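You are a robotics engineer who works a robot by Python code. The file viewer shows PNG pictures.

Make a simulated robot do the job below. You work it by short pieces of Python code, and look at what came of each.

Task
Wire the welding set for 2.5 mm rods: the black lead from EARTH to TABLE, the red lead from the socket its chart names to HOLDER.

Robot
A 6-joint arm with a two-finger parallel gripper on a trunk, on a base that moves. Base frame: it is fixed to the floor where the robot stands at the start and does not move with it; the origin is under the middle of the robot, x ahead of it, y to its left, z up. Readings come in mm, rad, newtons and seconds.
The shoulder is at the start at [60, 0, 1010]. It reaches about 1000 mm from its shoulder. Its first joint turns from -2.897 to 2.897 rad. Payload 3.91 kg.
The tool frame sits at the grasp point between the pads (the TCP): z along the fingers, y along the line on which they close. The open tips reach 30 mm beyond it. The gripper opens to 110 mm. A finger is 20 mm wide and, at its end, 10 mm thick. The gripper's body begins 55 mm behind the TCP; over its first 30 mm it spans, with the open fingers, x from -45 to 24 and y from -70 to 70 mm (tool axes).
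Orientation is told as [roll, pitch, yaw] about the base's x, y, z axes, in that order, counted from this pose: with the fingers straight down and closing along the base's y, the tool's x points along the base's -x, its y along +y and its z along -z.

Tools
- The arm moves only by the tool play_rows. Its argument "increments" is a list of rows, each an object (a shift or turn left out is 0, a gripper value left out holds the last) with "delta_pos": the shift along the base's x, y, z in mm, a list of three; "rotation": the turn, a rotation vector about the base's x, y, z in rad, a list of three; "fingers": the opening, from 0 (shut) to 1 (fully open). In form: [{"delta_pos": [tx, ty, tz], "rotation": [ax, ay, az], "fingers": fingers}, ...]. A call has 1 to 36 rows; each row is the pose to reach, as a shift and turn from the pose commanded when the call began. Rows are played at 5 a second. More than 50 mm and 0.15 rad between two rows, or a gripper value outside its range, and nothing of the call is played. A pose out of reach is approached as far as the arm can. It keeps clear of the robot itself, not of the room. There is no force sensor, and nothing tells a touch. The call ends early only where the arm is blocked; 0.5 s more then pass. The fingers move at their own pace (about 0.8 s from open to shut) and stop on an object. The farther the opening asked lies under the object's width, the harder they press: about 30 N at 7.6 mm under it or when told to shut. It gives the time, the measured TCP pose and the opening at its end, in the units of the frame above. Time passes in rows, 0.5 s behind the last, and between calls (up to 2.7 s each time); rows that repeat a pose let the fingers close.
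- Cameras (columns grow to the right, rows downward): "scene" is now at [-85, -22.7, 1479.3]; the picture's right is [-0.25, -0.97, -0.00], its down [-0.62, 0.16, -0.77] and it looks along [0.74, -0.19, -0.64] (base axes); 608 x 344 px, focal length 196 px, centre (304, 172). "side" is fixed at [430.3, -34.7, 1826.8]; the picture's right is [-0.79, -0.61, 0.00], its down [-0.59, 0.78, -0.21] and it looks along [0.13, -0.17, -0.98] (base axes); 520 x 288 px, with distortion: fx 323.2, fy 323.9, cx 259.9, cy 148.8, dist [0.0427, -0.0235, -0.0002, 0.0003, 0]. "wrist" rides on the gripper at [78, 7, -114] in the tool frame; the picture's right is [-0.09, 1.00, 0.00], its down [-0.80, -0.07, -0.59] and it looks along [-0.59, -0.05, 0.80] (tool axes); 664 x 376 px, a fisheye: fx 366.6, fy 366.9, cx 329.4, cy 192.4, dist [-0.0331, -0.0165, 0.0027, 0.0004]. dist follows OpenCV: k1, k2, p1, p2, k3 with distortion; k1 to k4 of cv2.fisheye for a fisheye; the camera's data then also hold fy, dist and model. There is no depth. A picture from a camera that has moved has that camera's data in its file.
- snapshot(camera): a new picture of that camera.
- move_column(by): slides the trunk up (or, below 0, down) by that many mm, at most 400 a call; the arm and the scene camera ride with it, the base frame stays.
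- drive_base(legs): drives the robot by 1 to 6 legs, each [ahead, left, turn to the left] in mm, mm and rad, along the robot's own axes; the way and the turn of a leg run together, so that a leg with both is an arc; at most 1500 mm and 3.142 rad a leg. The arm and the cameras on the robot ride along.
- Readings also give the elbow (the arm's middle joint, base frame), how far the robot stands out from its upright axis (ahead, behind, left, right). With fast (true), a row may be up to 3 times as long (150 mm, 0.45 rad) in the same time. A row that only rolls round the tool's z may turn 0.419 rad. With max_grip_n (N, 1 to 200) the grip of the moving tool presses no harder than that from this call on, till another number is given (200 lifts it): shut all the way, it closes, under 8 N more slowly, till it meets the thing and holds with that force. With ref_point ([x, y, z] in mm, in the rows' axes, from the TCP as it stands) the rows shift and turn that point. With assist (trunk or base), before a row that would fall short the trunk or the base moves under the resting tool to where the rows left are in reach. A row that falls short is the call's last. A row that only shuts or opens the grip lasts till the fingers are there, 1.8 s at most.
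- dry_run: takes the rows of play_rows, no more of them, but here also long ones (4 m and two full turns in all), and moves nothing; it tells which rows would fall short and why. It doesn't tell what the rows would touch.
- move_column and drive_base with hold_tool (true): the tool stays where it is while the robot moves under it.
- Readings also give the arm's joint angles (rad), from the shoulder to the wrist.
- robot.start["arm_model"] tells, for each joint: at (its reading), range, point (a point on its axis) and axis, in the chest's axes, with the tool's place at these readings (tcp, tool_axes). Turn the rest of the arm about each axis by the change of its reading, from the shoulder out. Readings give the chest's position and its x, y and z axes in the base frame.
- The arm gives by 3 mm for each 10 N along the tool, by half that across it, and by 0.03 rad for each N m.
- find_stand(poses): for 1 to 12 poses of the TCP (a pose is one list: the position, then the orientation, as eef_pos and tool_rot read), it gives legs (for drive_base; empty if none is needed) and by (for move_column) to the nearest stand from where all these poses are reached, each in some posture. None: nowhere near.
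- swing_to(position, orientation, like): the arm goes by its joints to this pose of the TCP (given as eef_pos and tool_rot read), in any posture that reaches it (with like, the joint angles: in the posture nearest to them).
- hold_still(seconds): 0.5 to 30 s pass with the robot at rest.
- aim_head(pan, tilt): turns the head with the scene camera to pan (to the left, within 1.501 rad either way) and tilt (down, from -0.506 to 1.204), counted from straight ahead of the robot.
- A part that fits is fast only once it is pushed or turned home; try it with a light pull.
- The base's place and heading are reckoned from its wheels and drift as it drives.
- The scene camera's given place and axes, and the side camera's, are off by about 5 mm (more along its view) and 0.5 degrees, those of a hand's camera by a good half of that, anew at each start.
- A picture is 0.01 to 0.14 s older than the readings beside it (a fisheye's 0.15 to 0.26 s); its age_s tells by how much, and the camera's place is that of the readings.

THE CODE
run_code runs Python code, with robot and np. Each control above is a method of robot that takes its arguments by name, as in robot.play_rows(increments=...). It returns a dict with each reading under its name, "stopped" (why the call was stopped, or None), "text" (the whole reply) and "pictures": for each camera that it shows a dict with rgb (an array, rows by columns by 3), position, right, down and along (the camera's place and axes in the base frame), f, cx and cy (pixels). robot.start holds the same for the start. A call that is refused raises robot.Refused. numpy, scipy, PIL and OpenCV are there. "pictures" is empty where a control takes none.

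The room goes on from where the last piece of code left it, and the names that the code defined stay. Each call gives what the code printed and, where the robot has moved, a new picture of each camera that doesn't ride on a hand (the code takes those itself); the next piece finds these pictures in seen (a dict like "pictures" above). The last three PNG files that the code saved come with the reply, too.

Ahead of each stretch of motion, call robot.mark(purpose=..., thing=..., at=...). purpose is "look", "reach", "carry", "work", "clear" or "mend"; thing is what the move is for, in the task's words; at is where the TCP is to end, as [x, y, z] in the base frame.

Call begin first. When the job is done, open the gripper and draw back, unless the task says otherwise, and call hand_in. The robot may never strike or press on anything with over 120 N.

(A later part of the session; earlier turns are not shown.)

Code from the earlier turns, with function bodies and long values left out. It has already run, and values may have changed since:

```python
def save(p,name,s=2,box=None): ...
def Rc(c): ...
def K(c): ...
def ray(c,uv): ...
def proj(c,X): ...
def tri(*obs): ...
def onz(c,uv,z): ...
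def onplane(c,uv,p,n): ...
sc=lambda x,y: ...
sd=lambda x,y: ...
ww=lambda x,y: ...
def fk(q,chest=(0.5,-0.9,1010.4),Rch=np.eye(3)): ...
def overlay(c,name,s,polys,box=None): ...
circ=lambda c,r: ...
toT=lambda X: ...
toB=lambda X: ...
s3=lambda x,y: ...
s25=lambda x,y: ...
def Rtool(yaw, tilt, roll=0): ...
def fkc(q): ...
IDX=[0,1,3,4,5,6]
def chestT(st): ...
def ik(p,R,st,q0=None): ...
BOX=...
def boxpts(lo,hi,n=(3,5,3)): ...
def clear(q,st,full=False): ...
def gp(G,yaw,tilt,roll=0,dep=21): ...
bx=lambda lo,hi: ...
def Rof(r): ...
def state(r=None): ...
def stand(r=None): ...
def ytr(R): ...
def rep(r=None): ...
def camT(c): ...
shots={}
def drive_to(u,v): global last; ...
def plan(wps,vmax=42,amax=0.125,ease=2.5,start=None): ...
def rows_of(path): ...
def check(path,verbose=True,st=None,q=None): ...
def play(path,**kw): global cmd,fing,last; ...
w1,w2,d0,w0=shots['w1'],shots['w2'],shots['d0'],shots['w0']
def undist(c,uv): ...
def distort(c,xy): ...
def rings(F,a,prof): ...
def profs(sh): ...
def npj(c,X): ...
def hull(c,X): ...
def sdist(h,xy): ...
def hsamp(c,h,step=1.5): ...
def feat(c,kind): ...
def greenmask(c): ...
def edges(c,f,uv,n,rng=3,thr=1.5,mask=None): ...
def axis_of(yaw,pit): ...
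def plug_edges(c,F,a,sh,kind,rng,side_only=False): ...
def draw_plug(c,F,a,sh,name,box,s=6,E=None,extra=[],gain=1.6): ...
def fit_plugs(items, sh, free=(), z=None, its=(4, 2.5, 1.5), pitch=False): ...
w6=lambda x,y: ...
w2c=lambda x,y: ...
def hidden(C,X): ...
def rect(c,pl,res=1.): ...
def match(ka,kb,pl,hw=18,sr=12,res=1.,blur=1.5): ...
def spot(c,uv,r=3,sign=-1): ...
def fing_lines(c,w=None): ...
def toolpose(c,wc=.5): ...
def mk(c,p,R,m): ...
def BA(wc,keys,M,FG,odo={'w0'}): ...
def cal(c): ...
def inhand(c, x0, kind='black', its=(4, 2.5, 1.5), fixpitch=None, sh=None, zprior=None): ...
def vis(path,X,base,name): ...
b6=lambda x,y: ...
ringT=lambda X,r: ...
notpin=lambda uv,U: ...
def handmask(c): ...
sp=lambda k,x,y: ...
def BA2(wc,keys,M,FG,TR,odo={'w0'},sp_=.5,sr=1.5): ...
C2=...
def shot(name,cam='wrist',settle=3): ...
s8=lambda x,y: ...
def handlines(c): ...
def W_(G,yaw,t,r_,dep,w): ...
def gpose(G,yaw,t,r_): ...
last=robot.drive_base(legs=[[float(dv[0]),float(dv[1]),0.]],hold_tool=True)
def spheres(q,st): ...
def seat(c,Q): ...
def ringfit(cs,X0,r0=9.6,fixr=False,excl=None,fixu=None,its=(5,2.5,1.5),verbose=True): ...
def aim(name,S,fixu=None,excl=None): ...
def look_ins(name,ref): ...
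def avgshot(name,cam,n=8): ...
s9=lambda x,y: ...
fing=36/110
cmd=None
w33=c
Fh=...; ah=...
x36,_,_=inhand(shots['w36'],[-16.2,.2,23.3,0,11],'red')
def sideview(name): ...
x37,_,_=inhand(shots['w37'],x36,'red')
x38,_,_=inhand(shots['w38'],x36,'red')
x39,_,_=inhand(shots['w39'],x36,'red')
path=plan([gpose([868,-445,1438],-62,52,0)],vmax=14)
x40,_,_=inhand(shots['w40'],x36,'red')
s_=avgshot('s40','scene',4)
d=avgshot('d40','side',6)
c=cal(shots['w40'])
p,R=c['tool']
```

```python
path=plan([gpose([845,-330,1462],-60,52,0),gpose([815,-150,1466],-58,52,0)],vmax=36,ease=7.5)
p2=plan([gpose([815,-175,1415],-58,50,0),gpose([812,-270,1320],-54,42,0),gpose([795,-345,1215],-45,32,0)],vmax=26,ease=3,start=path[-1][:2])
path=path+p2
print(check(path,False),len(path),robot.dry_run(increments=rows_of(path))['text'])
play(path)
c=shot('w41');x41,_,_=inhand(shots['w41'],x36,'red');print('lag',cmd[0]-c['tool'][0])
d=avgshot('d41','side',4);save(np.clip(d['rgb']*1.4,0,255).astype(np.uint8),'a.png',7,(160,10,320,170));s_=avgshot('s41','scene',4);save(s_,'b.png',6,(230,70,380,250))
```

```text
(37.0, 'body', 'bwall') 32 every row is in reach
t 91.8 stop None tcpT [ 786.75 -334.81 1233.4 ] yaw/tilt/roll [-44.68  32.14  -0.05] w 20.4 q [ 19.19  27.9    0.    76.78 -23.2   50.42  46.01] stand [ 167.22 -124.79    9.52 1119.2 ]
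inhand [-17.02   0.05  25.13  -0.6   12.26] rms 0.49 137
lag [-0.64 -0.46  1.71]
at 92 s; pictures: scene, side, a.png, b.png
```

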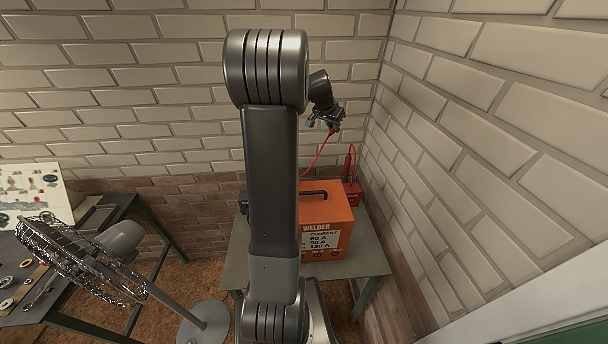

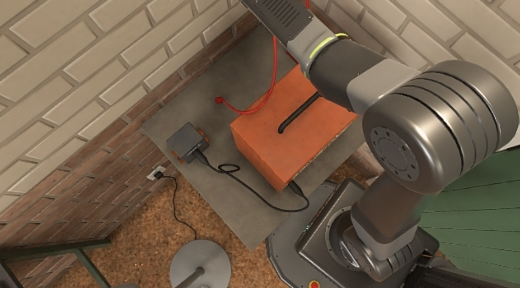

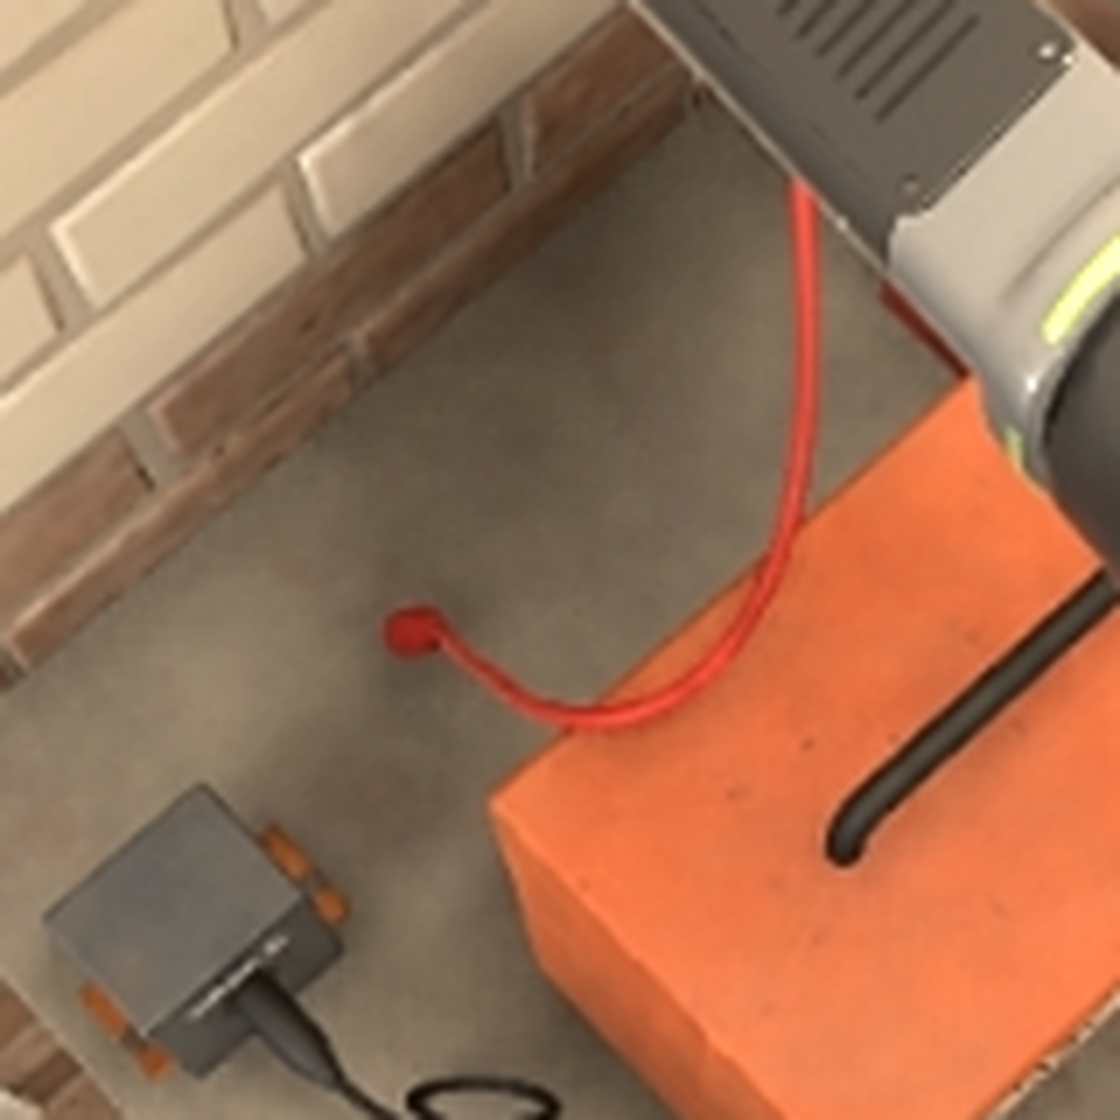

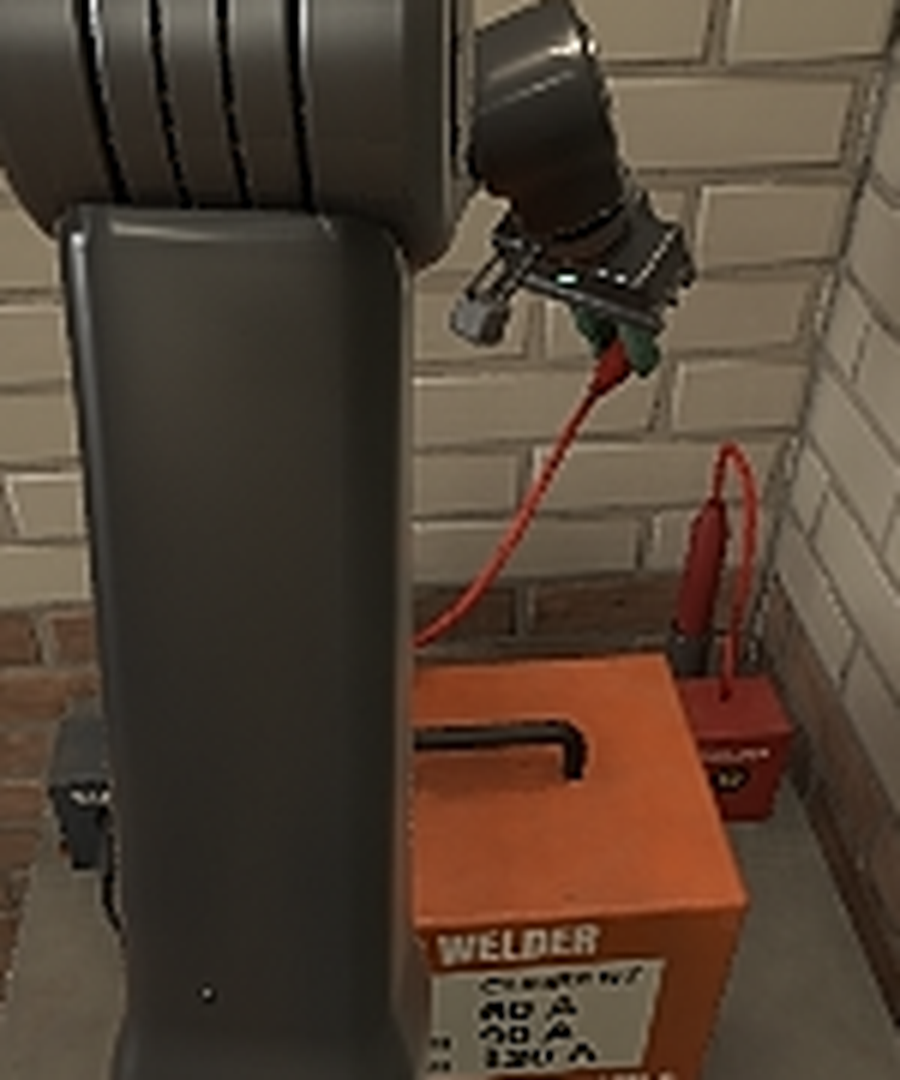

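```python
path=plan([gpose([835,-345,1150],-68,26,0),gpose([848,-340,1060],-84,18,0),gpose([835,-340,985],-86,13,0)],vmax=26,amax=.11)
print(check(path,False),len(path))
play(path)
c=shot('w42');x42,_,_=inhand(shots['w42'],x36,'red');print('lag',cmd[0]-c['tool'][0])
d=avgshot('d42','side',4);save(np.clip(d['rgb']*1.4,0,255).astype(np.uint8),'a.png',7,(160,10,320,170));save(np.clip(c['rgb']*1.3,0,255).astype(np.uint8),'b.png',1.5)
```

```text
(29.0, 'body', 'bwall') 13
t 94.9 stop None tcpT [ 834.49 -333.47 1006.2 ] yaw/tilt/roll [-85.94  13.06  -0.11] w 20.4 q [ 19.48  54.89   0.    63.43 -14.78  59.07  83.19] stand [ 167.96 -124.97    9.52 1119.2 ]
inhand [-15.3    0.57  22.72   0.29  12.56] rms 0.38 127
lag [ 0.2  -0.96  1.07]
at 95 s; pictures: scene, side, a.png, b.png
```

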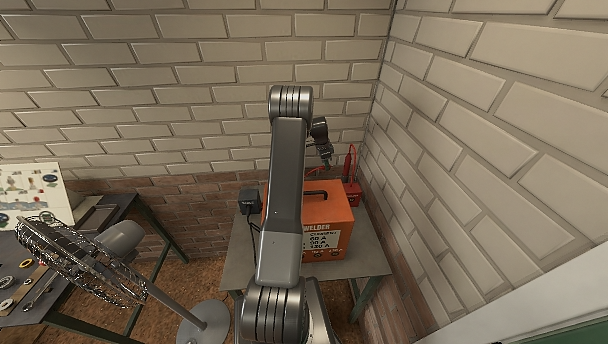

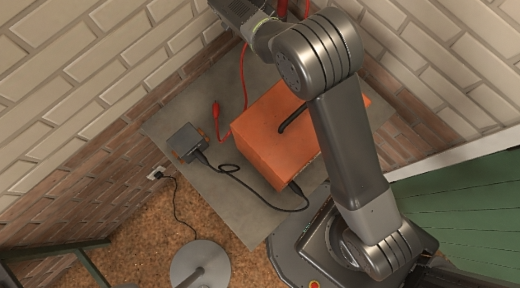

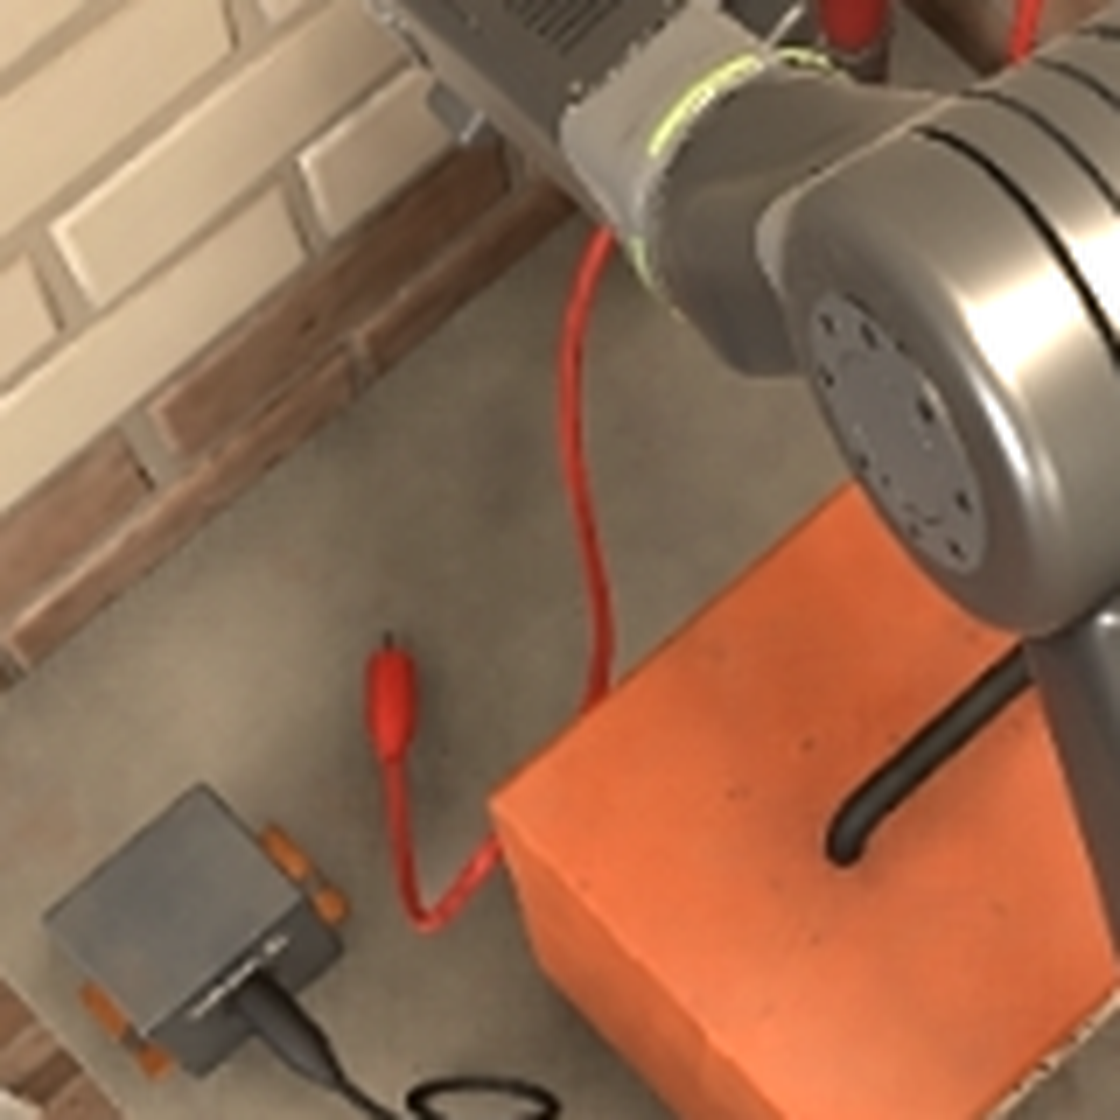

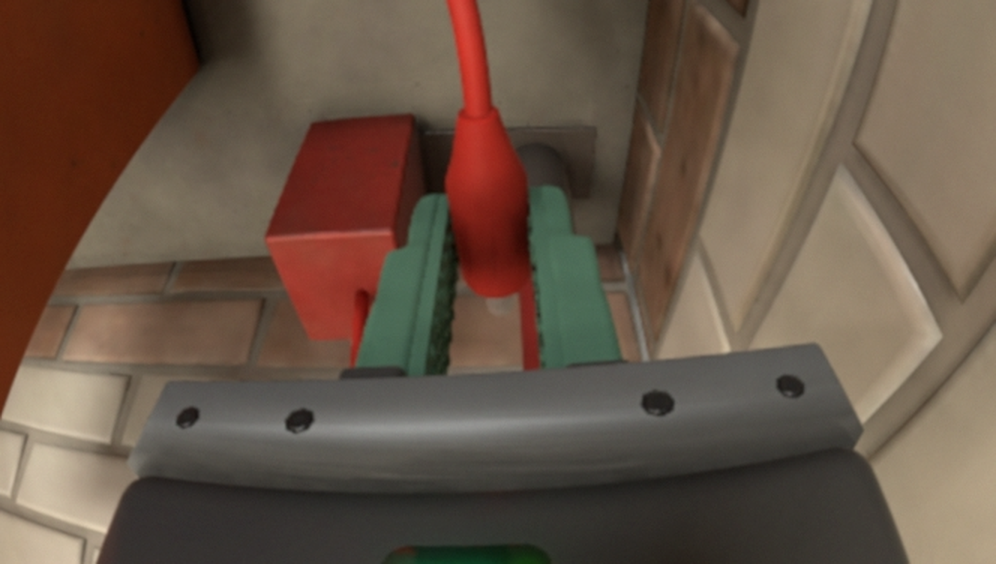

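```python
w42=c;w36=cal(shots['w36']);h=lambda x,y:(x/1.5-.5,y/1.5-.5)
print('FL bottom',tri((w42,h(312,122)),(w36,h(247,79)),(w33,ww(155,470))),onz(w42,h(312,122),804))
print('FL top',tri((w42,h(267,237)),(w36,h(174,200))),'FR top',tri((w42,h(311,338)),(w36,h(171,305))),'BL top',tri((w42,h(395,232)),(w36,h(308,243))))
print('cable foot',tri((w42,h(363,292)),(w36,h(246,286))))
print('welder BR bottom',onz(w42,h(201,66),806),'table right edge',onz(w42,h(70,270),802),onz(w42,h(265,256),802))
Mw=match('w42','w36','rwall',hw=12);print([tri((w42,x[1]),(w36,x[3]))[0].round() for x in Mw])
BOX['welder']=([452,-352,802],[654,-55,1072])
SHs=np.array([718,-451,861.])
for t,r_ in[(11,0),(11,-2),(11,2),(8,0)]:
    for du in(-65,-40,-18):
        p,R=gpose(SHs+[du,0,0],0,t,r_);q,e=ik(p,R,stand(),last['joint angles']);print(t,r_,du,np.degrees(q).round()[IDX],clear(q,stand(),True)[:3])
```

```text
FL bottom (array([ 720.18, -409.51,  802.26]), array([0.93, 1.34, 0.82])) [ 720.89 -407.38  804.  ]
FL top (array([ 719.91, -410.29,  908.28]), array([0.76, 0.76])) FR top (array([ 720.74, -496.21,  909.88]), array([0.75, 0.75])) BL top (array([ 787.73, -410.97,  908.33]), array([0.64, 0.64]))
cable foot (array([ 764.24, -450.78,  912.7 ]), array([1.22, 1.22]))
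welder BR bottom [ 655.32 -352.83  806.  ] table right edge [ 405.8  -533.76  802.  ] [ 647.77 -530.8   802.  ]
[array([ 648., -546.,  835.])]
11 0 -65 [ 44.  56.  85.  12.  31. -44.] [(16.0, 'fore2', 'welder'), (39.0, 'body', 'rwall'), (41.0, 'body', 'welder')]
11 0 -40 [ 42.  57.  82.  11.  33. -41.] [(18.0, 'fore2', 'welder'), (31.0, 'fore2', 'Hcable'), (38.0, 'body', 'Hcable')]
11 0 -18 [ 41.  58.  78.  10.  34. -39.] [(13.0, 'fore2', 'Hcable'), (16.0, 'body', 'Hcable'), (22.0, 'fore2', 'welder')]
11 -2 -65 [ 44.  56.  84.  15.  33. -46.] [(26.0, 'fore2', 'welder'), (34.0, 'body', 'rwall'), (44.0, 'body', 'welder')]
11 -2 -40 [ 43.  57.  80.  13.  35. -44.] [(26.0, 'fore2', 'welder'), (27.0, 'fore2', 'Hcable'), (34.0, 'body', 'rwall')]
11 -2 -18 [ 42.  59.  77.  13.  37. -42.] [(7.0, 'fore2', 'Hcable'), (16.0, 'body', 'Hcable'), (27.0, 'body', 'Hbox')]
11 2 -65 [ 43.  55.  87.   9.  28. -41.] [(6.0, 'fore2', 'welder'), (36.0, 'body', 'welder'), (42.0, 'body', 'rwall')]
11 2 -40 [ 41.  57.  83.   8.  30. -39.] [(9.0, 'fore2', 'welder'), (36.0, 'body', 'welder'), (37.0, 'fore2', 'Hcable')]
11 2 -18 [ 40.  58.  80.   7.  32. -37.] [(14.0, 'fore2', 'welder'), (16.0, 'body', 'Hcable'), (20.0, 'fore2', 'Hcable')]
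8 0 -65 [ 43.  56.  84.   8.  33. -40.] [(14.0, 'fore2', 'welder'), (39.0, 'body', 'rwall'), (41.0, 'body', 'welder')]
8 0 -40 [ 41.  57.  80.   7.  35. -38.] [(17.0, 'fore2', 'welder'), (24.0, 'fore2', 'Hcable'), (33.0, 'body', 'Hcable')]
8 0 -18 [ 40.  59.  77.   7.  37. -36.] [(7.0, 'fore2', 'Hcable'), (11.0, 'body', 'Hcable'), (20.0, 'wrist', 'Hcable')]
at 95 s; pictures: none, as the robot has not moved
```

```python
BOX['Hbox']=([720,-497,802],[789,-409,911]);BOX['Hcable']=([750,-470,914],[850,-430,1160]);SHs=np.array([720,-453,861.])
wp=[gpose([790,-338,1025],-72,12,0),gpose([725,-370,1048],-42,11,0),gpose([682,-418,1035],-16,11,-1),gpose([666,-438,990],-4,11,-3)]
path=plan(wp,vmax=30,amax=.12)
print(check(path));print(robot.dry_run(increments=rows_of(path))['text'])
vis(path[-5:]+[gpose(SHs+[du,0,0],0,11,-1.5)+(0,) for du in(-60,-45)],SHs,shots['w42'],'a.png')
```

```text
0 [ 830.48 -334.63 1011.  ] [-84.85  12.9    0.  ] 0 [ 20.  54.   0.  64. -15.  59.  82.] 0 (44.0, 'body', 'post')
1 [ 818.02 -333.97 1023.25] [-81.34  12.61   0.01] 0 [ 20.  52.   0.  67. -14.  58.  78.] 0 (45.0, 'body', 'post')
2 [ 796.85 -333.56 1041.9 ] [-74.88  12.15   0.  ] 0 [ 21.  48.   0.  71. -13.  56.  70.] 0 (49.0, 'body', 'post')
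3 [ 778.56 -334.43 1051.79] [-68.21  11.84   0.01] 0 [ 22.  45.   0.  75. -12.  55.  63.] 0 (57.0, 'body', 'post')
4 [ 762.34 -339.58 1059.26] [-61.53  11.57   0.06] 0 [ 23.  42.   0.  78. -11.  53.  54.] 0 (52.0, 'body', 'Hcable')
5 [ 747.56 -347.94 1065.11] [-54.85  11.34   0.12] 0 [25. 40.  0. 80. -9. 52. 45.] 0 (43.0, 'body', 'Hcable')
6 [ 733.85 -357.9  1068.87] [-48.17  11.14   0.11] 0 [26. 39.  0. 81. -8. 51. 36.] 0 (35.0, 'body', 'Hcable')
7 [ 720.84 -367.86 1070.08] [-41.49  10.99  -0.01] 0 [28. 38.  0. 82. -5. 50. 26.] 0 (31.0, 'body', 'Hcable')
8 [ 708.49 -379.18 1069.05] [-34.82  10.93  -0.21] 0 [31. 37.  0. 83. -3. 49. 16.] 0 (31.0, 'body', 'Hcable')
9 [ 696.91 -392.54 1066.3 ] [-28.14  10.94  -0.44] 0 [33. 37.  0. 84. -1. 48.  5.] 0 (32.0, 'body', 'Hcable')
10 [ 686.07 -406.46 1061.89] [-21.46  10.97  -0.72] 0 [36. 37.  0. 84.  2. 48. -6.] 0 (36.0, 'body', 'Hcable')
11 [ 675.99 -419.43 1055.37] [-14.79  11.    -1.09] 0 [ 38.  38.   0.  83.   5.  49. -17.] 0 (34.0, 'body', 'welder')
12 [ 667.22 -431.02 1033.31] [-8.41 10.97 -2.09] 0 [ 41.  40.   0.  83.   8.  48. -28.] 0 (22.0, 'body', 'welder')
13 [ 663.   -436.91 1017.38] [-5.1  10.99 -2.77] 0 [ 42.  42.   0.  83.  10.  47. -34.] 0 (26.0, 'body', 'welder')
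14 [ 661.64 -438.85 1012.06] [-4. 11. -3.] 0 [ 42.  42.   0.  83.  11.  47. -35.] 0 (29.0, 'body', 'welder')
(22.0, 'body', 'welder')
every row is in reach
at 95 s; pictures: scene, side, a.png
```

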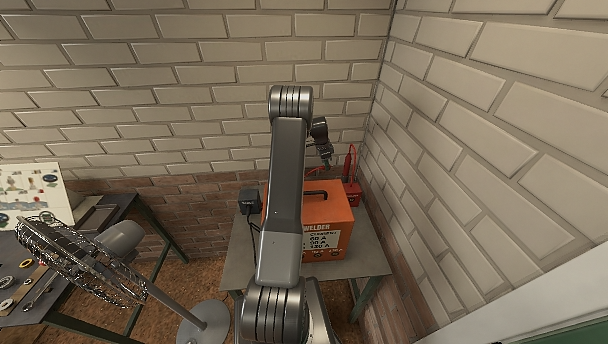

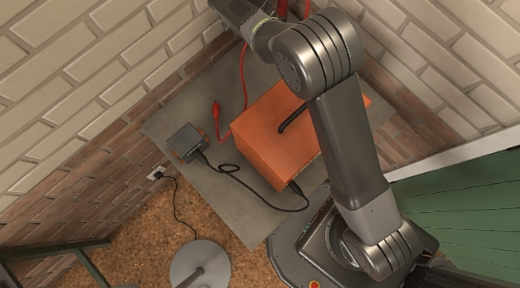

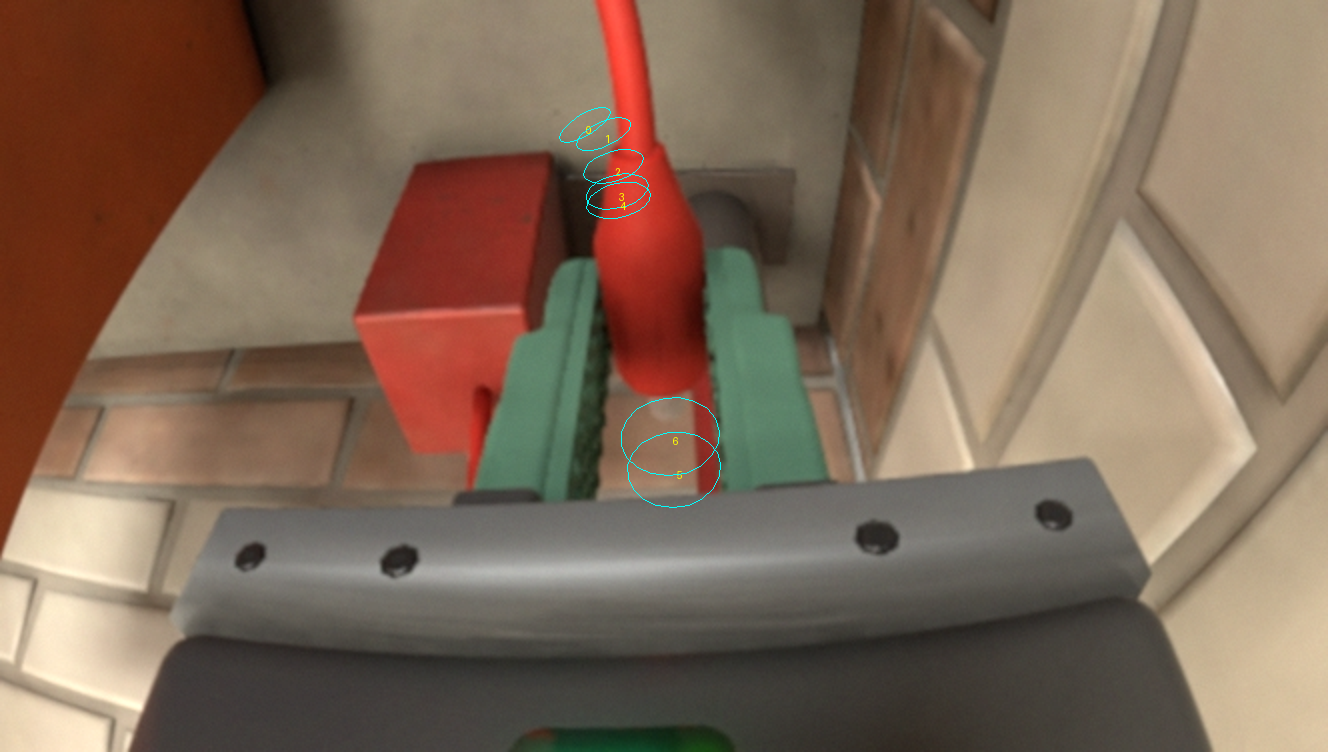

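```python
xs=np.array([x36,x37,x38,x39,x40,x41,x42]);print(xs.mean(0))
xh,(Fh,ah),c0=inhand(shots['w40'],xs.mean(0),'red',fixpitch=11.3,zprior=23.6);TIP=Fh+14.4*ah
Rf=Rtool(0,11.3,-1.5);pf=SHs-[18,0,0]-Rf@TIP+[0,0,-.3]
wp=[gpose([790,-338,1022],-76,12,0),gpose([738,-378,1042],-58,11,0),gpose([694,-424,1040],-38,11,0),gpose([668,-450,1005],-10,11,-1),gpose([660,-453,920],0,11.3,-1.5),gpose([662,-453,875],0,11.3,-1.5),(pf,Rf)]
path=plan(wp,vmax=28,amax=.12)
print(check(path));print(robot.dry_run(increments=rows_of(path))['text'])
```

```text
[-16.72   0.21  24.44  -0.21  11.41]
inhand [-16.28   0.29  23.61  -0.17  11.3 ] rms 0.57 177
0 [ 830.76 -334.61 1010.72] [-85.32  12.91  -0.  ] 0 [ 20.  54.   0.  64. -15.  59.  82.] 0 (44.0, 'body', 'post')
1 [ 818.88 -333.89 1021.89] [-83.05  12.64  -0.  ] 0 [ 20.  52.   0.  66. -14.  58.  79.] 0 (45.0, 'body', 'post')
2 [ 797.63 -333.47 1038.82] [-78.25  12.18   0.  ] 0 [ 21.  48.   0.  71. -13.  57.  74.] 0 (49.0, 'body', 'post')
3 [ 774.58 -338.14 1051.34] [-71.85  11.69   0.  ] 0 [ 22.  45.   0.  75. -12.  55.  66.] 0 (54.0, 'body', 'post')
4 [ 755.01 -354.77 1060.03] [-65.24  11.24   0.  ] 0 [ 25.  42.   0.  77. -11.  54.  56.] 0 (37.0, 'body', 'Hcable')
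5 [ 737.19 -373.01 1064.06] [-58.57  11.    -0.  ] 0 [27. 41.  0. 79. -9. 52. 46.] 0 (23.0, 'body', 'Hcable')
6 [ 719.9  -389.77 1063.87] [-51.89  10.98   0.03] 0 [30. 40.  0. 81. -7. 50. 36.] 0 (19.0, 'body', 'Hcable')
7 [ 703.78 -407.02 1063.2 ] [-45.21  10.99   0.05] 0 [33. 39.  0. 82. -5. 49. 25.] 0 (17.0, 'body', 'Hcable')
8 [ 691.37 -420.57 1062.18] [-38.53  11.     0.01] 0 [35. 38.  0. 83. -3. 48. 15.] 0 (21.0, 'body', 'Hcable')
9 [ 683.12 -429.47 1059.42] [-31.85  10.99  -0.15] 0 [37. 38.  0. 83. -1. 48.  5.] 0 (28.0, 'body', 'Hcable')
10 [ 676.44 -436.99 1053.65] [-25.17  10.97  -0.37] 0 [39. 39.  0. 83.  2. 48. -5.] 0 (35.0, 'body', 'Hcable')
11 [ 670.63 -443.43 1045.  ] [-18.5   10.95  -0.64] 0 [ 40.  40.   0.  82.   4.  48. -15.] 0 (34.0, 'body', 'welder')
12 [ 665.22 -448.6  1032.1 ] [-11.82  10.98  -0.92] 0 [ 42.  41.   0.  82.   6.  47. -24.] 0 (35.0, 'body', 'welder')
13 [ 660.3  -451.42 1008.16] [-5.9  11.09 -1.19] 0 [ 43.  43.   0.  83.   9.  45. -33.] 0 (36.0, 'body', 'rwall')
14 [ 657.43 -452.78  981.15] [-2.33 11.21 -1.38] 0 [ 44.  46.   0.  83.  10.  43. -39.] 0 (34.0, 'body', 'rwall')
15 [ 655.81 -453.49  954.  ] [-0.28 11.29 -1.48] 0 [ 44.  48.   0.  83.  12.  40. -42.] 0 (34.0, 'body', 'rwall')
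16 [ 655.8  -453.58  926.8 ] [-0.  11.3 -1.5] 0 [ 44.  51.   0.  83.  13.  37. -44.] 0 (33.0, 'body', 'rwall')
17 [ 657.34 -453.58  899.64] [-0.  11.3 -1.5] 0 [ 44.  54.   0.  83.  13.  35. -45.] 0 (33.0, 'body', 'rwall')
18 [ 663.67 -453.7   884.94] [-0.  11.3 -1.5] 0 [ 44.  56.   0.  82.  14.  34. -45.] 0 (27.0, 'fore2', 'welder')
19 [ 667.01 -453.77  880.65] [-0.  11.3 -1.5] 0 [ 43.  57.   0.  81.  14.  34. -45.] 0 (25.0, 'fore2', 'welder')
(17.0, 'body', 'Hcable')
every row is in reach
at 95 s; pictures: scene, side
```

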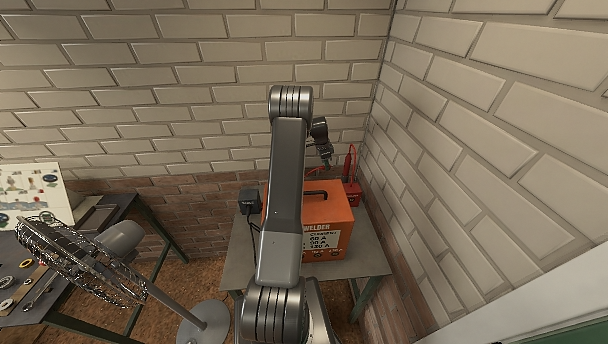

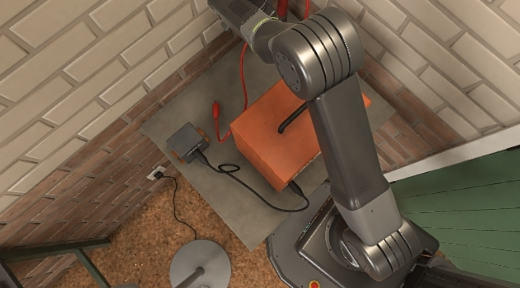

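```python
ex=np.array([0,1.,0])
a1=onplane(w42,h(355,365),[0,-452,0],ex);a2=onplane(w36,h(230,380),[0,-452,0],ex);print(a1,a2)
s1=shots['s1'];cs=lambda x,y:(330+x/12-.5,135+y/12-.5)
pw=[ww(*a) for a in[(447,307),(436,345),(420,385),(408,425),(402,465),(407,500)]]
ps=np.array([cs(*a) for a in[(262,600),(270,500),(288,400),(303,300),(310,220),(295,150),(265,103)]])
t=np.linspace(0,6,120);ps=np.c_[np.interp(t,range(7),ps[:,0]),np.interp(t,range(7),ps[:,1])]
for uvw in pw:
    T=[tri((C2['w1'],uvw),(d0,sd(*a))) for a in np.c_[np.interp(np.linspace(124,0,40),[0,40,124],[751,750,736]),np.linspace(124,0,40)]];i=np.argmin([x[1][0] for x in T]);print('side',T[i],end='  ')
    print('on v=-453',onplane(C2['w1'],uvw,[0,-453,0],ex))
```

```text
[ 766.12 -452.    957.02] [ 768.45 -452.    965.91]
side (array([ 752.83, -446.58,  932.71]), array([0.18, 0.18]))  on v=-453 [ 765.79 -453.    911.8 ]
side (array([ 750.87, -439.96,  997.5 ]), array([0.38, 0.38]))  on v=-453 [ 778.01 -453.    958.58]
side (array([ 756.4 , -441.53, 1046.37]), array([0.47, 0.47]))  on v=-453 [ 780.26 -453.   1016.17]
side (array([ 752.54, -432.32, 1092.7 ]), array([7.64, 7.64]))  on v=-453 [ 788.37 -453.   1059.4 ]
side (array([ 733.74, -409.98, 1146.7 ]), array([17.62, 17.62]))  on v=-453 [ 805.8  -453.   1088.34]
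side (array([ 715.66, -387.19, 1191.73]), array([22.19, 22.19]))  on v=-453 [ 840.43 -453.   1093.59]
at 95 s; pictures: none, as the robot has not moved
```

```python
BOX['Hcable']=([758,-470,914],[850,-435,1160])
play(path)
c,x=aim('w43',SHs,excl=lambda uv,U:(uv[:,1]>214)&(uv[:,1]<243))
x43,_,_=inhand(shots['w43'],xh,'red')
save(np.clip(c['rgb']*1.6,0,255).astype(np.uint8),'a.png',2)
d=avgshot('d43','side',4);save(np.clip(d['rgb']*1.4,0,255).astype(np.uint8),'c.png',6,(160,10,320,170))
```

```text
t 99.6 stop None tcpT [ 666.48 -452.29  878.1 ] yaw/tilt/roll [-0.29 11.29 -1.52] w 20.6 q [ 43.09  57.01   0.    81.7   13.58  33.29 -44.12] stand [ 167.19 -127.63    9.52 1119.5 ]
ring [ 720.   -451.62  859.11    9.71] rms 0.14 [49]
tip [ 702.11 -452.32  857.84] socket-tip [17.89  0.71  1.27] axis [ 1.   -0.01 -0.  ] lag [-0.12 -0.8   2.85]
inhand [-16.82  -0.    23.71  -0.53   8.03] rms 0.5 163
at 100 s; pictures: scene, side, b.png, a.png, c.png
```

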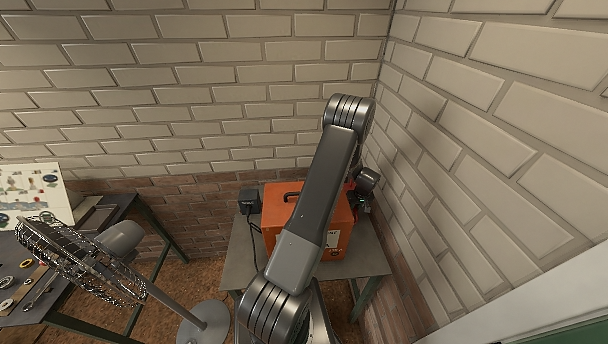

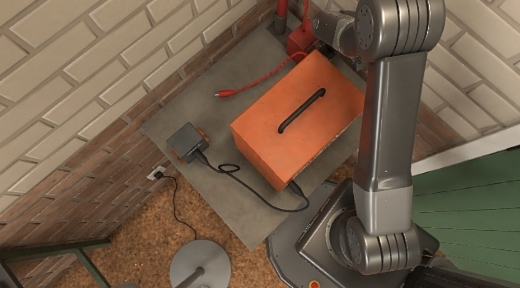

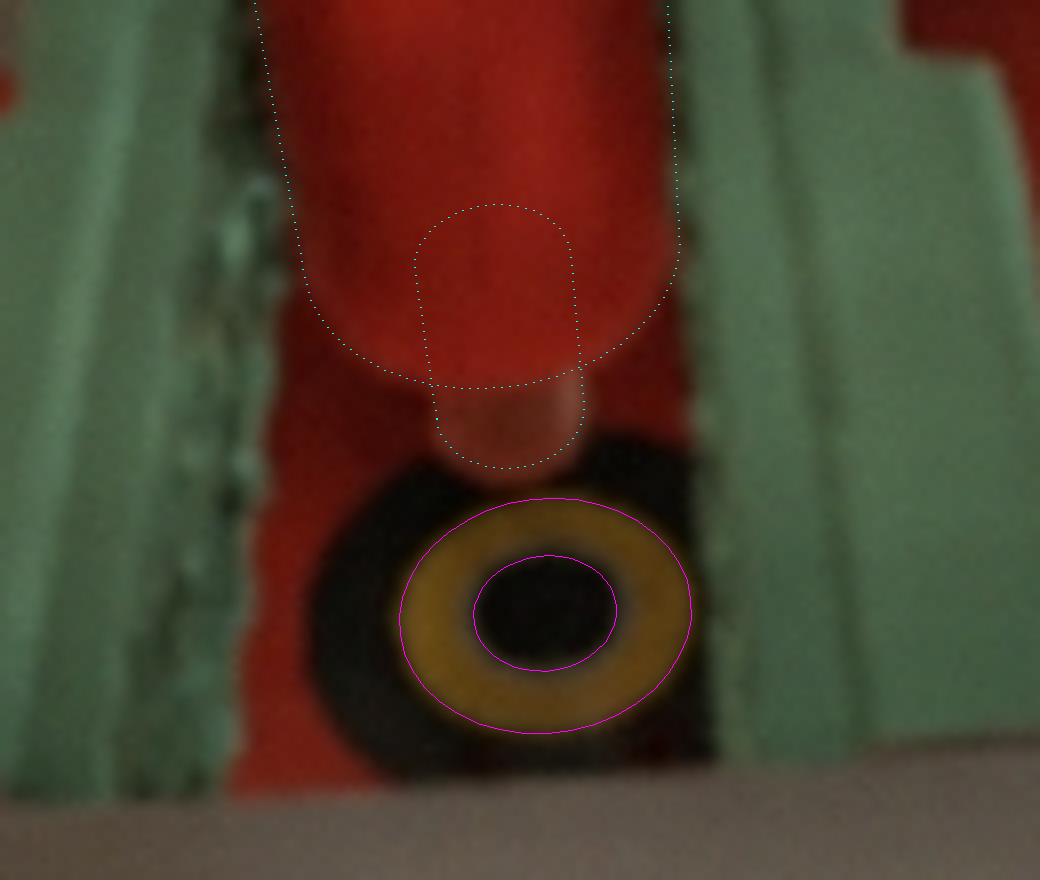

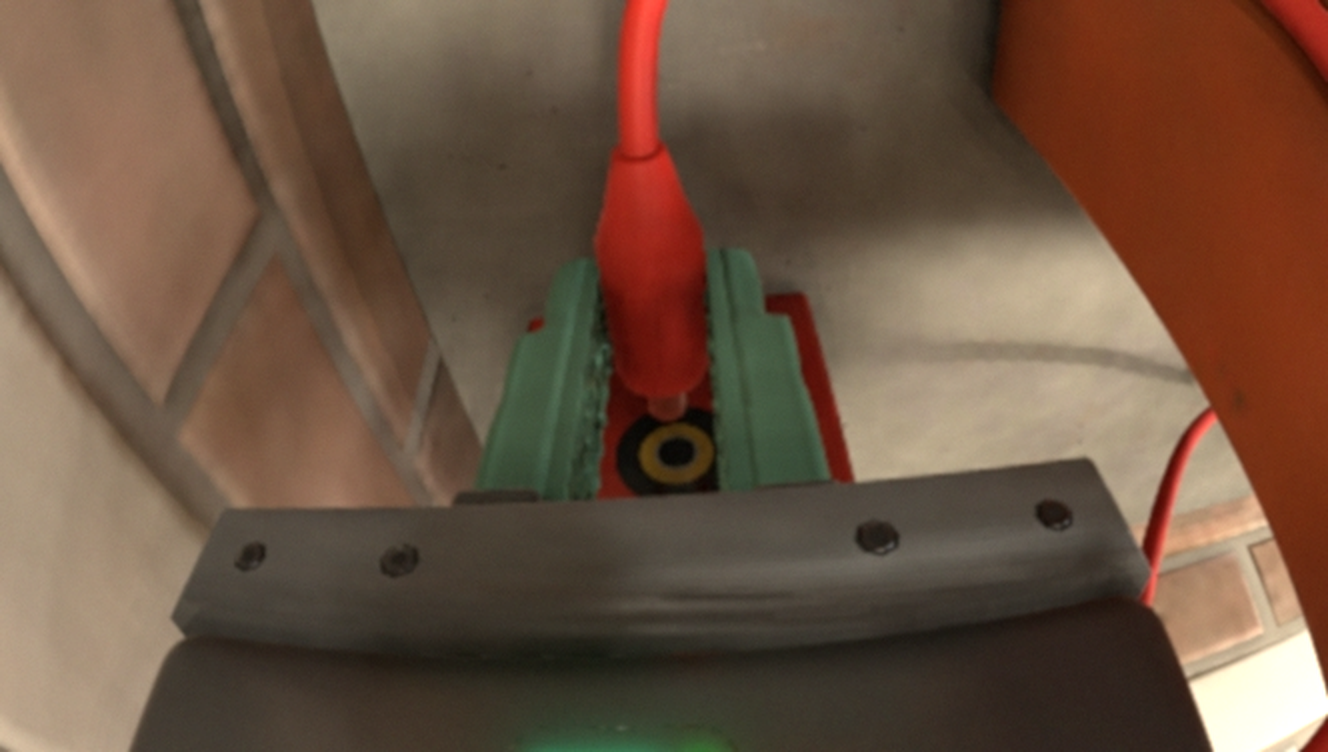

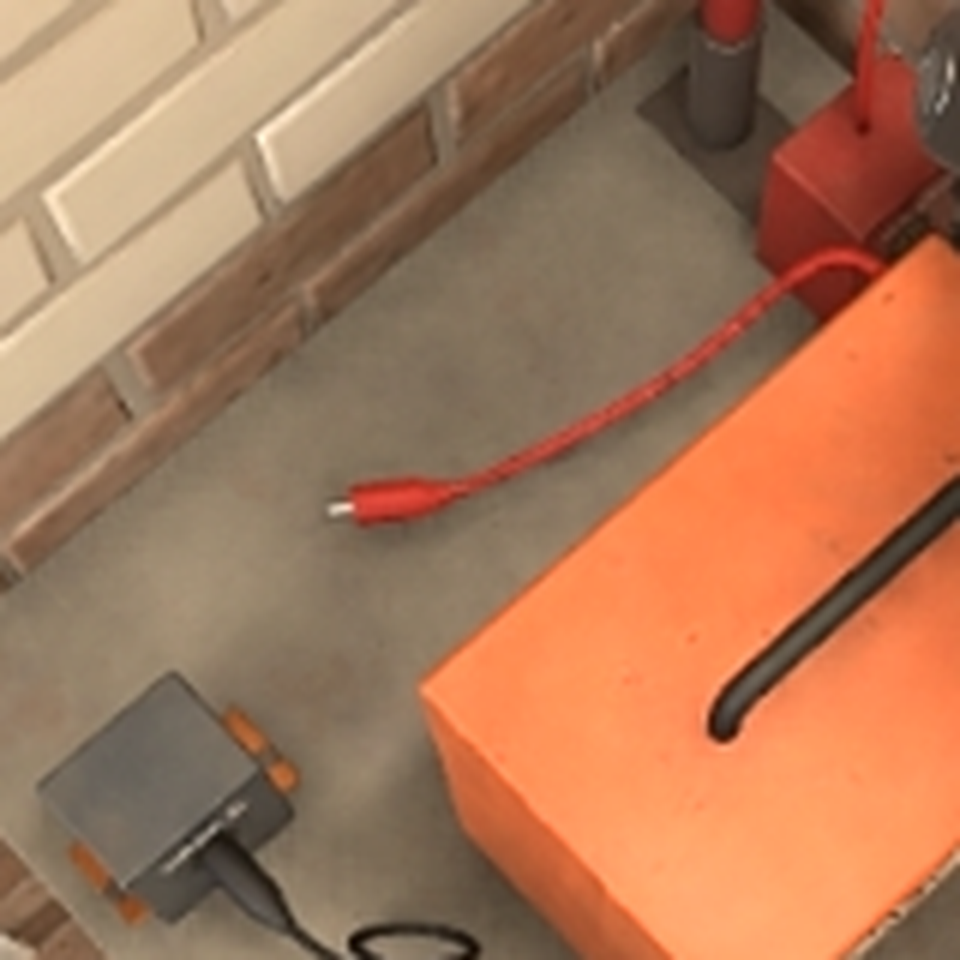

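```python
w43=c;print('box bottom',onz(c,ww(806,293),803),onz(c,ww(770,296),802.3))
xr=ringfit([c],x[:3],9.59,fixr=True,excl=[lambda uv,U:(uv[:,1]>214)&(uv[:,1]<243)])
xh,(Fh,ah),c0=inhand(shots['w43'],x43,'red',fixpitch=9.2,zprior=23.5);TIP=Fh+14.4*ah
Sx=(xr[:3]+x[:3])/2;print(Sx)
p,R=w43['tool'];off=cmd[0]-p
Rf=Rtool(0.2,9.3,-1.5);pf=Sx-[2.3,0,0]-Rf@TIP+off+[0,0,.5]
robot.mark(purpose='work',thing='red lead',at=[float(v) for v in toB([700,-452,883])])
path=plan([(pf-[9,0,0],Rf),(pf,Rf)],vmax=6,ease=1)
print(check(path,False),len(path))
play(path)
c,x=aim('w44',Sx,excl=lambda uv,U:(uv[:,1]>206))
xr=ringfit([c],x[:3],9.59,fixr=True,excl=[lambda uv,U:(uv[:,1]>206)])
```

```text
box bottom [ 718.18 -407.15  803.  ] [ 718.83 -418.59  802.3 ]
ring [ 718.08 -451.56  860.54    9.59] rms 0.15 [49]
inhand [-16.44   0.03  23.5   -0.59   9.2 ] rms 0.51 165
[ 719.04 -451.59  859.83]
(24.0, 'fore2', 'welder') 4
t 100.7 stop None tcpT [ 681.96 -453.95  881.3 ] yaw/tilt/roll [ 0.28  9.23 -1.81] w 20.6 q [ 41.83  57.93   0.    78.78  10.77  36.78 -40.79] stand [ 167.29 -127.61    9.52 1119.5 ]
ring [ 719.04 -453.3   860.7     9.66] rms 0.17 [31]
tip [ 716.4  -453.58  860.79] socket-tip [ 2.64  0.27 -0.1 ] axis [ 1.   -0.01  0.  ] lag [0.2  1.31 2.35]
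ring [ 718.07 -453.28  861.57    9.59] rms 0.16 [31]
at 101 s; pictures: scene, side, b.png
```

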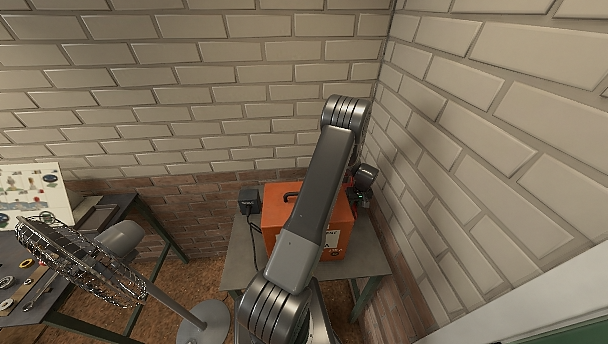

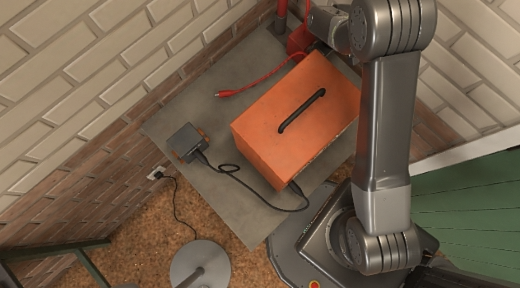

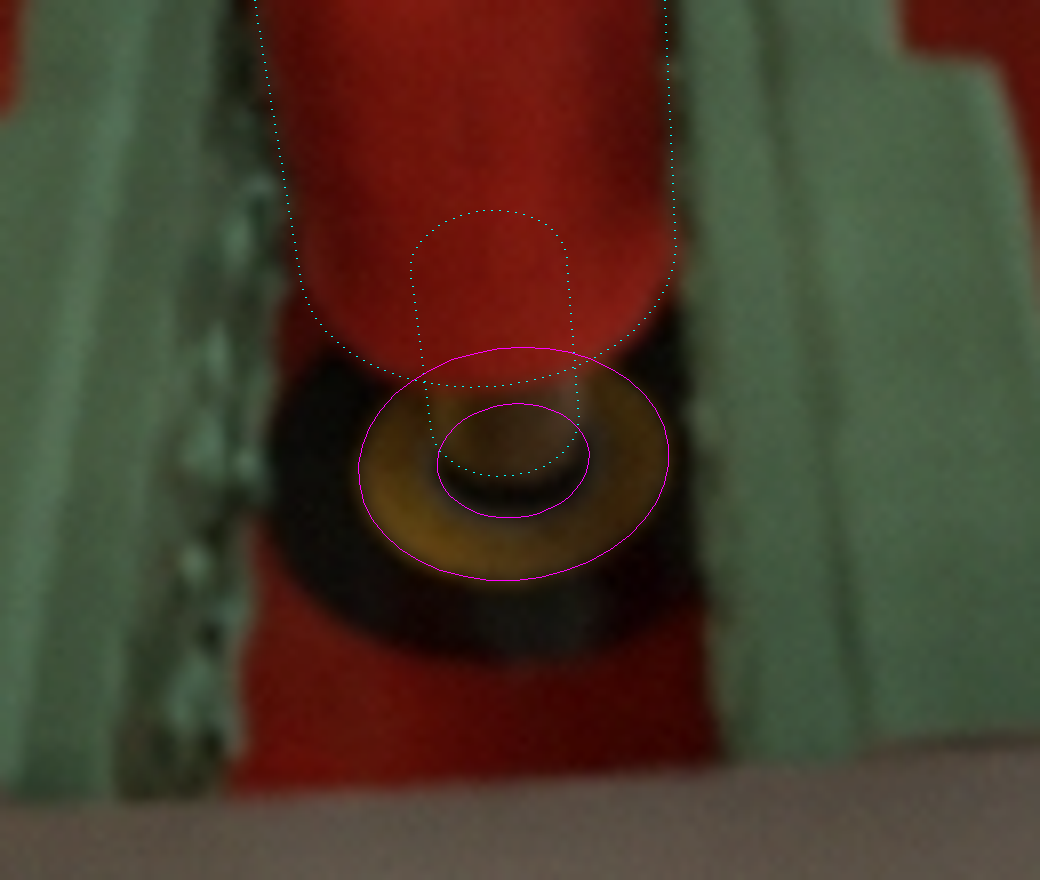

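```python
import inspect
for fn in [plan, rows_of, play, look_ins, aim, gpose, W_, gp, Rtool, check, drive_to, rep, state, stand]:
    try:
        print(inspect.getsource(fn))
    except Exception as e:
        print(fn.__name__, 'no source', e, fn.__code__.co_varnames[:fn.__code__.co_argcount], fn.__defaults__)
print(cmd, fing)
print(Fh,ah,TIP)
```

```text
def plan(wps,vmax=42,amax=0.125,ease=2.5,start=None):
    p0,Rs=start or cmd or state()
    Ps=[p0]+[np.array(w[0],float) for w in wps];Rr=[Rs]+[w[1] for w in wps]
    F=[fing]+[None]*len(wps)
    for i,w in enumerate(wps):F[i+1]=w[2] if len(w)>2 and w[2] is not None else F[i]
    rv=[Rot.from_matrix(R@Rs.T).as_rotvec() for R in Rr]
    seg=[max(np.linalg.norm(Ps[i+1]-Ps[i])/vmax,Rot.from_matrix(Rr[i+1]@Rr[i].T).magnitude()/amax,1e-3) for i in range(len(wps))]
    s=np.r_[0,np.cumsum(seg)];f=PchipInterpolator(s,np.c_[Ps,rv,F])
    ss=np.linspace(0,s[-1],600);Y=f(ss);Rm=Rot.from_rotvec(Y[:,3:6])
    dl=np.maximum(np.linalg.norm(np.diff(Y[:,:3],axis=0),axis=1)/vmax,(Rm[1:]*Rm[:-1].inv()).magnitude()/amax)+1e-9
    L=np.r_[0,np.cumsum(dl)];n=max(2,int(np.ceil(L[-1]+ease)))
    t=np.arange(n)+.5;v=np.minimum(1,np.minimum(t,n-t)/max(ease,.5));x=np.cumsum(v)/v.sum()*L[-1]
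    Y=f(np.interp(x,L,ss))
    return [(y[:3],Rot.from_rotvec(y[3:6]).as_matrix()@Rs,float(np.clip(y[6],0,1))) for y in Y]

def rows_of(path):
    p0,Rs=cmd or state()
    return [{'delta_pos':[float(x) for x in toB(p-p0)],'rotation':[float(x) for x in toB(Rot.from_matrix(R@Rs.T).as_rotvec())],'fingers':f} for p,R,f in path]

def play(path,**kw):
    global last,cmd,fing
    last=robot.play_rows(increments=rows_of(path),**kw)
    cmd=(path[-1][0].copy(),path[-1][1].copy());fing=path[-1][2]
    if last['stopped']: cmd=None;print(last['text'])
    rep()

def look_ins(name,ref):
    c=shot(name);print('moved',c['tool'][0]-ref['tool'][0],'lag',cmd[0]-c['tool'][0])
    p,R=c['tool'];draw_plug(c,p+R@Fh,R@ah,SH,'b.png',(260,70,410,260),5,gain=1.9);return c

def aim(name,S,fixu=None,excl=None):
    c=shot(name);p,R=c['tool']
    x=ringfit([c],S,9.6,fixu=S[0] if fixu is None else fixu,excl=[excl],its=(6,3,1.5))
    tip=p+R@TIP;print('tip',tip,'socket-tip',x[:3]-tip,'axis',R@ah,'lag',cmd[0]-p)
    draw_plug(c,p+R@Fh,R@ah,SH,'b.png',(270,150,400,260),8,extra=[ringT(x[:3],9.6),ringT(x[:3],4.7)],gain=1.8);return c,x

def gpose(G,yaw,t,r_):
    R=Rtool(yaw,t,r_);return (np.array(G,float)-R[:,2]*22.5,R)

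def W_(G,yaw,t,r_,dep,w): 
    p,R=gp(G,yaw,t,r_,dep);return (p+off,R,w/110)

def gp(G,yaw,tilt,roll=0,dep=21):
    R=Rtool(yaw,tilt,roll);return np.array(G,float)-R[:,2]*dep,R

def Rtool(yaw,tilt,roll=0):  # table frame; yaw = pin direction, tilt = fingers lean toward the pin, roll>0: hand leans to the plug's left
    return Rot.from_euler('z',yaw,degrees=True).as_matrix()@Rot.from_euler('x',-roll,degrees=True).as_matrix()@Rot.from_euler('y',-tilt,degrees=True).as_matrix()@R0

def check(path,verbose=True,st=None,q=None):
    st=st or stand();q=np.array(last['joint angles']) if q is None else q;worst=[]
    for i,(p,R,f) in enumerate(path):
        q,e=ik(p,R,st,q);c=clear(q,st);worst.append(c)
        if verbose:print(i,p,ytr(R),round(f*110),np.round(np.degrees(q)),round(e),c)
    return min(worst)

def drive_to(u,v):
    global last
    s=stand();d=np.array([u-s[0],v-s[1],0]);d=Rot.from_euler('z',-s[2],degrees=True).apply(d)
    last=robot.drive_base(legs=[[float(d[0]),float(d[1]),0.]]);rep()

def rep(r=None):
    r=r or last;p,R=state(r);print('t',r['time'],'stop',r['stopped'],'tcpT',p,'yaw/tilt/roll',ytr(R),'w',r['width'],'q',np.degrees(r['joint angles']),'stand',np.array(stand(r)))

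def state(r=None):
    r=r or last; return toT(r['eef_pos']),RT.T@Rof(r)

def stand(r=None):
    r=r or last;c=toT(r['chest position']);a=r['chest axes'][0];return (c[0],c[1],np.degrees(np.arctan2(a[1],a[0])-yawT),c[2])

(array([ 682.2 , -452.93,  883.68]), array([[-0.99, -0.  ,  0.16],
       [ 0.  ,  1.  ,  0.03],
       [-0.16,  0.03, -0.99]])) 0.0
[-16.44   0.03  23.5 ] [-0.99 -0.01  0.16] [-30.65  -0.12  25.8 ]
at 101 s; pictures: none, as the robot has not moved
```

```python
ref=c
print(ref['tool'][0], cmd[0])
robot.mark(purpose='work',thing='red lead',at=[float(x) for x in toB(cmd[0]+np.array([17,0,-2]))])
p0,Rc=cmd[0].copy(),cmd[1].copy()
play([(p0+np.array([du,0.3,0.4]),Rc,0.) for du in (3,6.5,10)])
c=look_ins('w45',ref)
```

```text
[ 682.   -454.24  881.33] [ 682.2  -452.93  883.68]
t 101.7 stop None tcpT [ 690.77 -452.06  883.1 ] yaw/tilt/roll [ 0.21  9.17 -1.75] w 20.6 q [ 41.08  58.33   0.    77.41  10.2   37.7  -39.42] stand [ 166.72 -127.81    9.5  1119.5 ]
Traceback (most recent call last):
  File "code65", line 4, in look_ins
    c=shot(name);print('moved',c['tool'][0]-ref['tool'][0],'lag',cmd[0]-c['tool'][0])
  File "code35", line 5, in shot
    c=camT(r['pictures'][cam]);c['tool']=state();c['w']=last['width'];shots[name]=c;return cal(c) if cam=='wrist' else c
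                                                                                           ~~~^^^
  File "code19", line 3, in cal
    def cal(c): return mk(c,*toolpose(c,.5),MOUNT)
                             ~~~~~~~~^^^^^^
  File "code18", line 11, in toolpose
    Rt=Rc(c).T@Rm.T;pt=c['position']-Rt@Pm
       ~~^^^
TypeError: 'numpy.ndarray' object is not callable
at 102 s; pictures: scene, side
```

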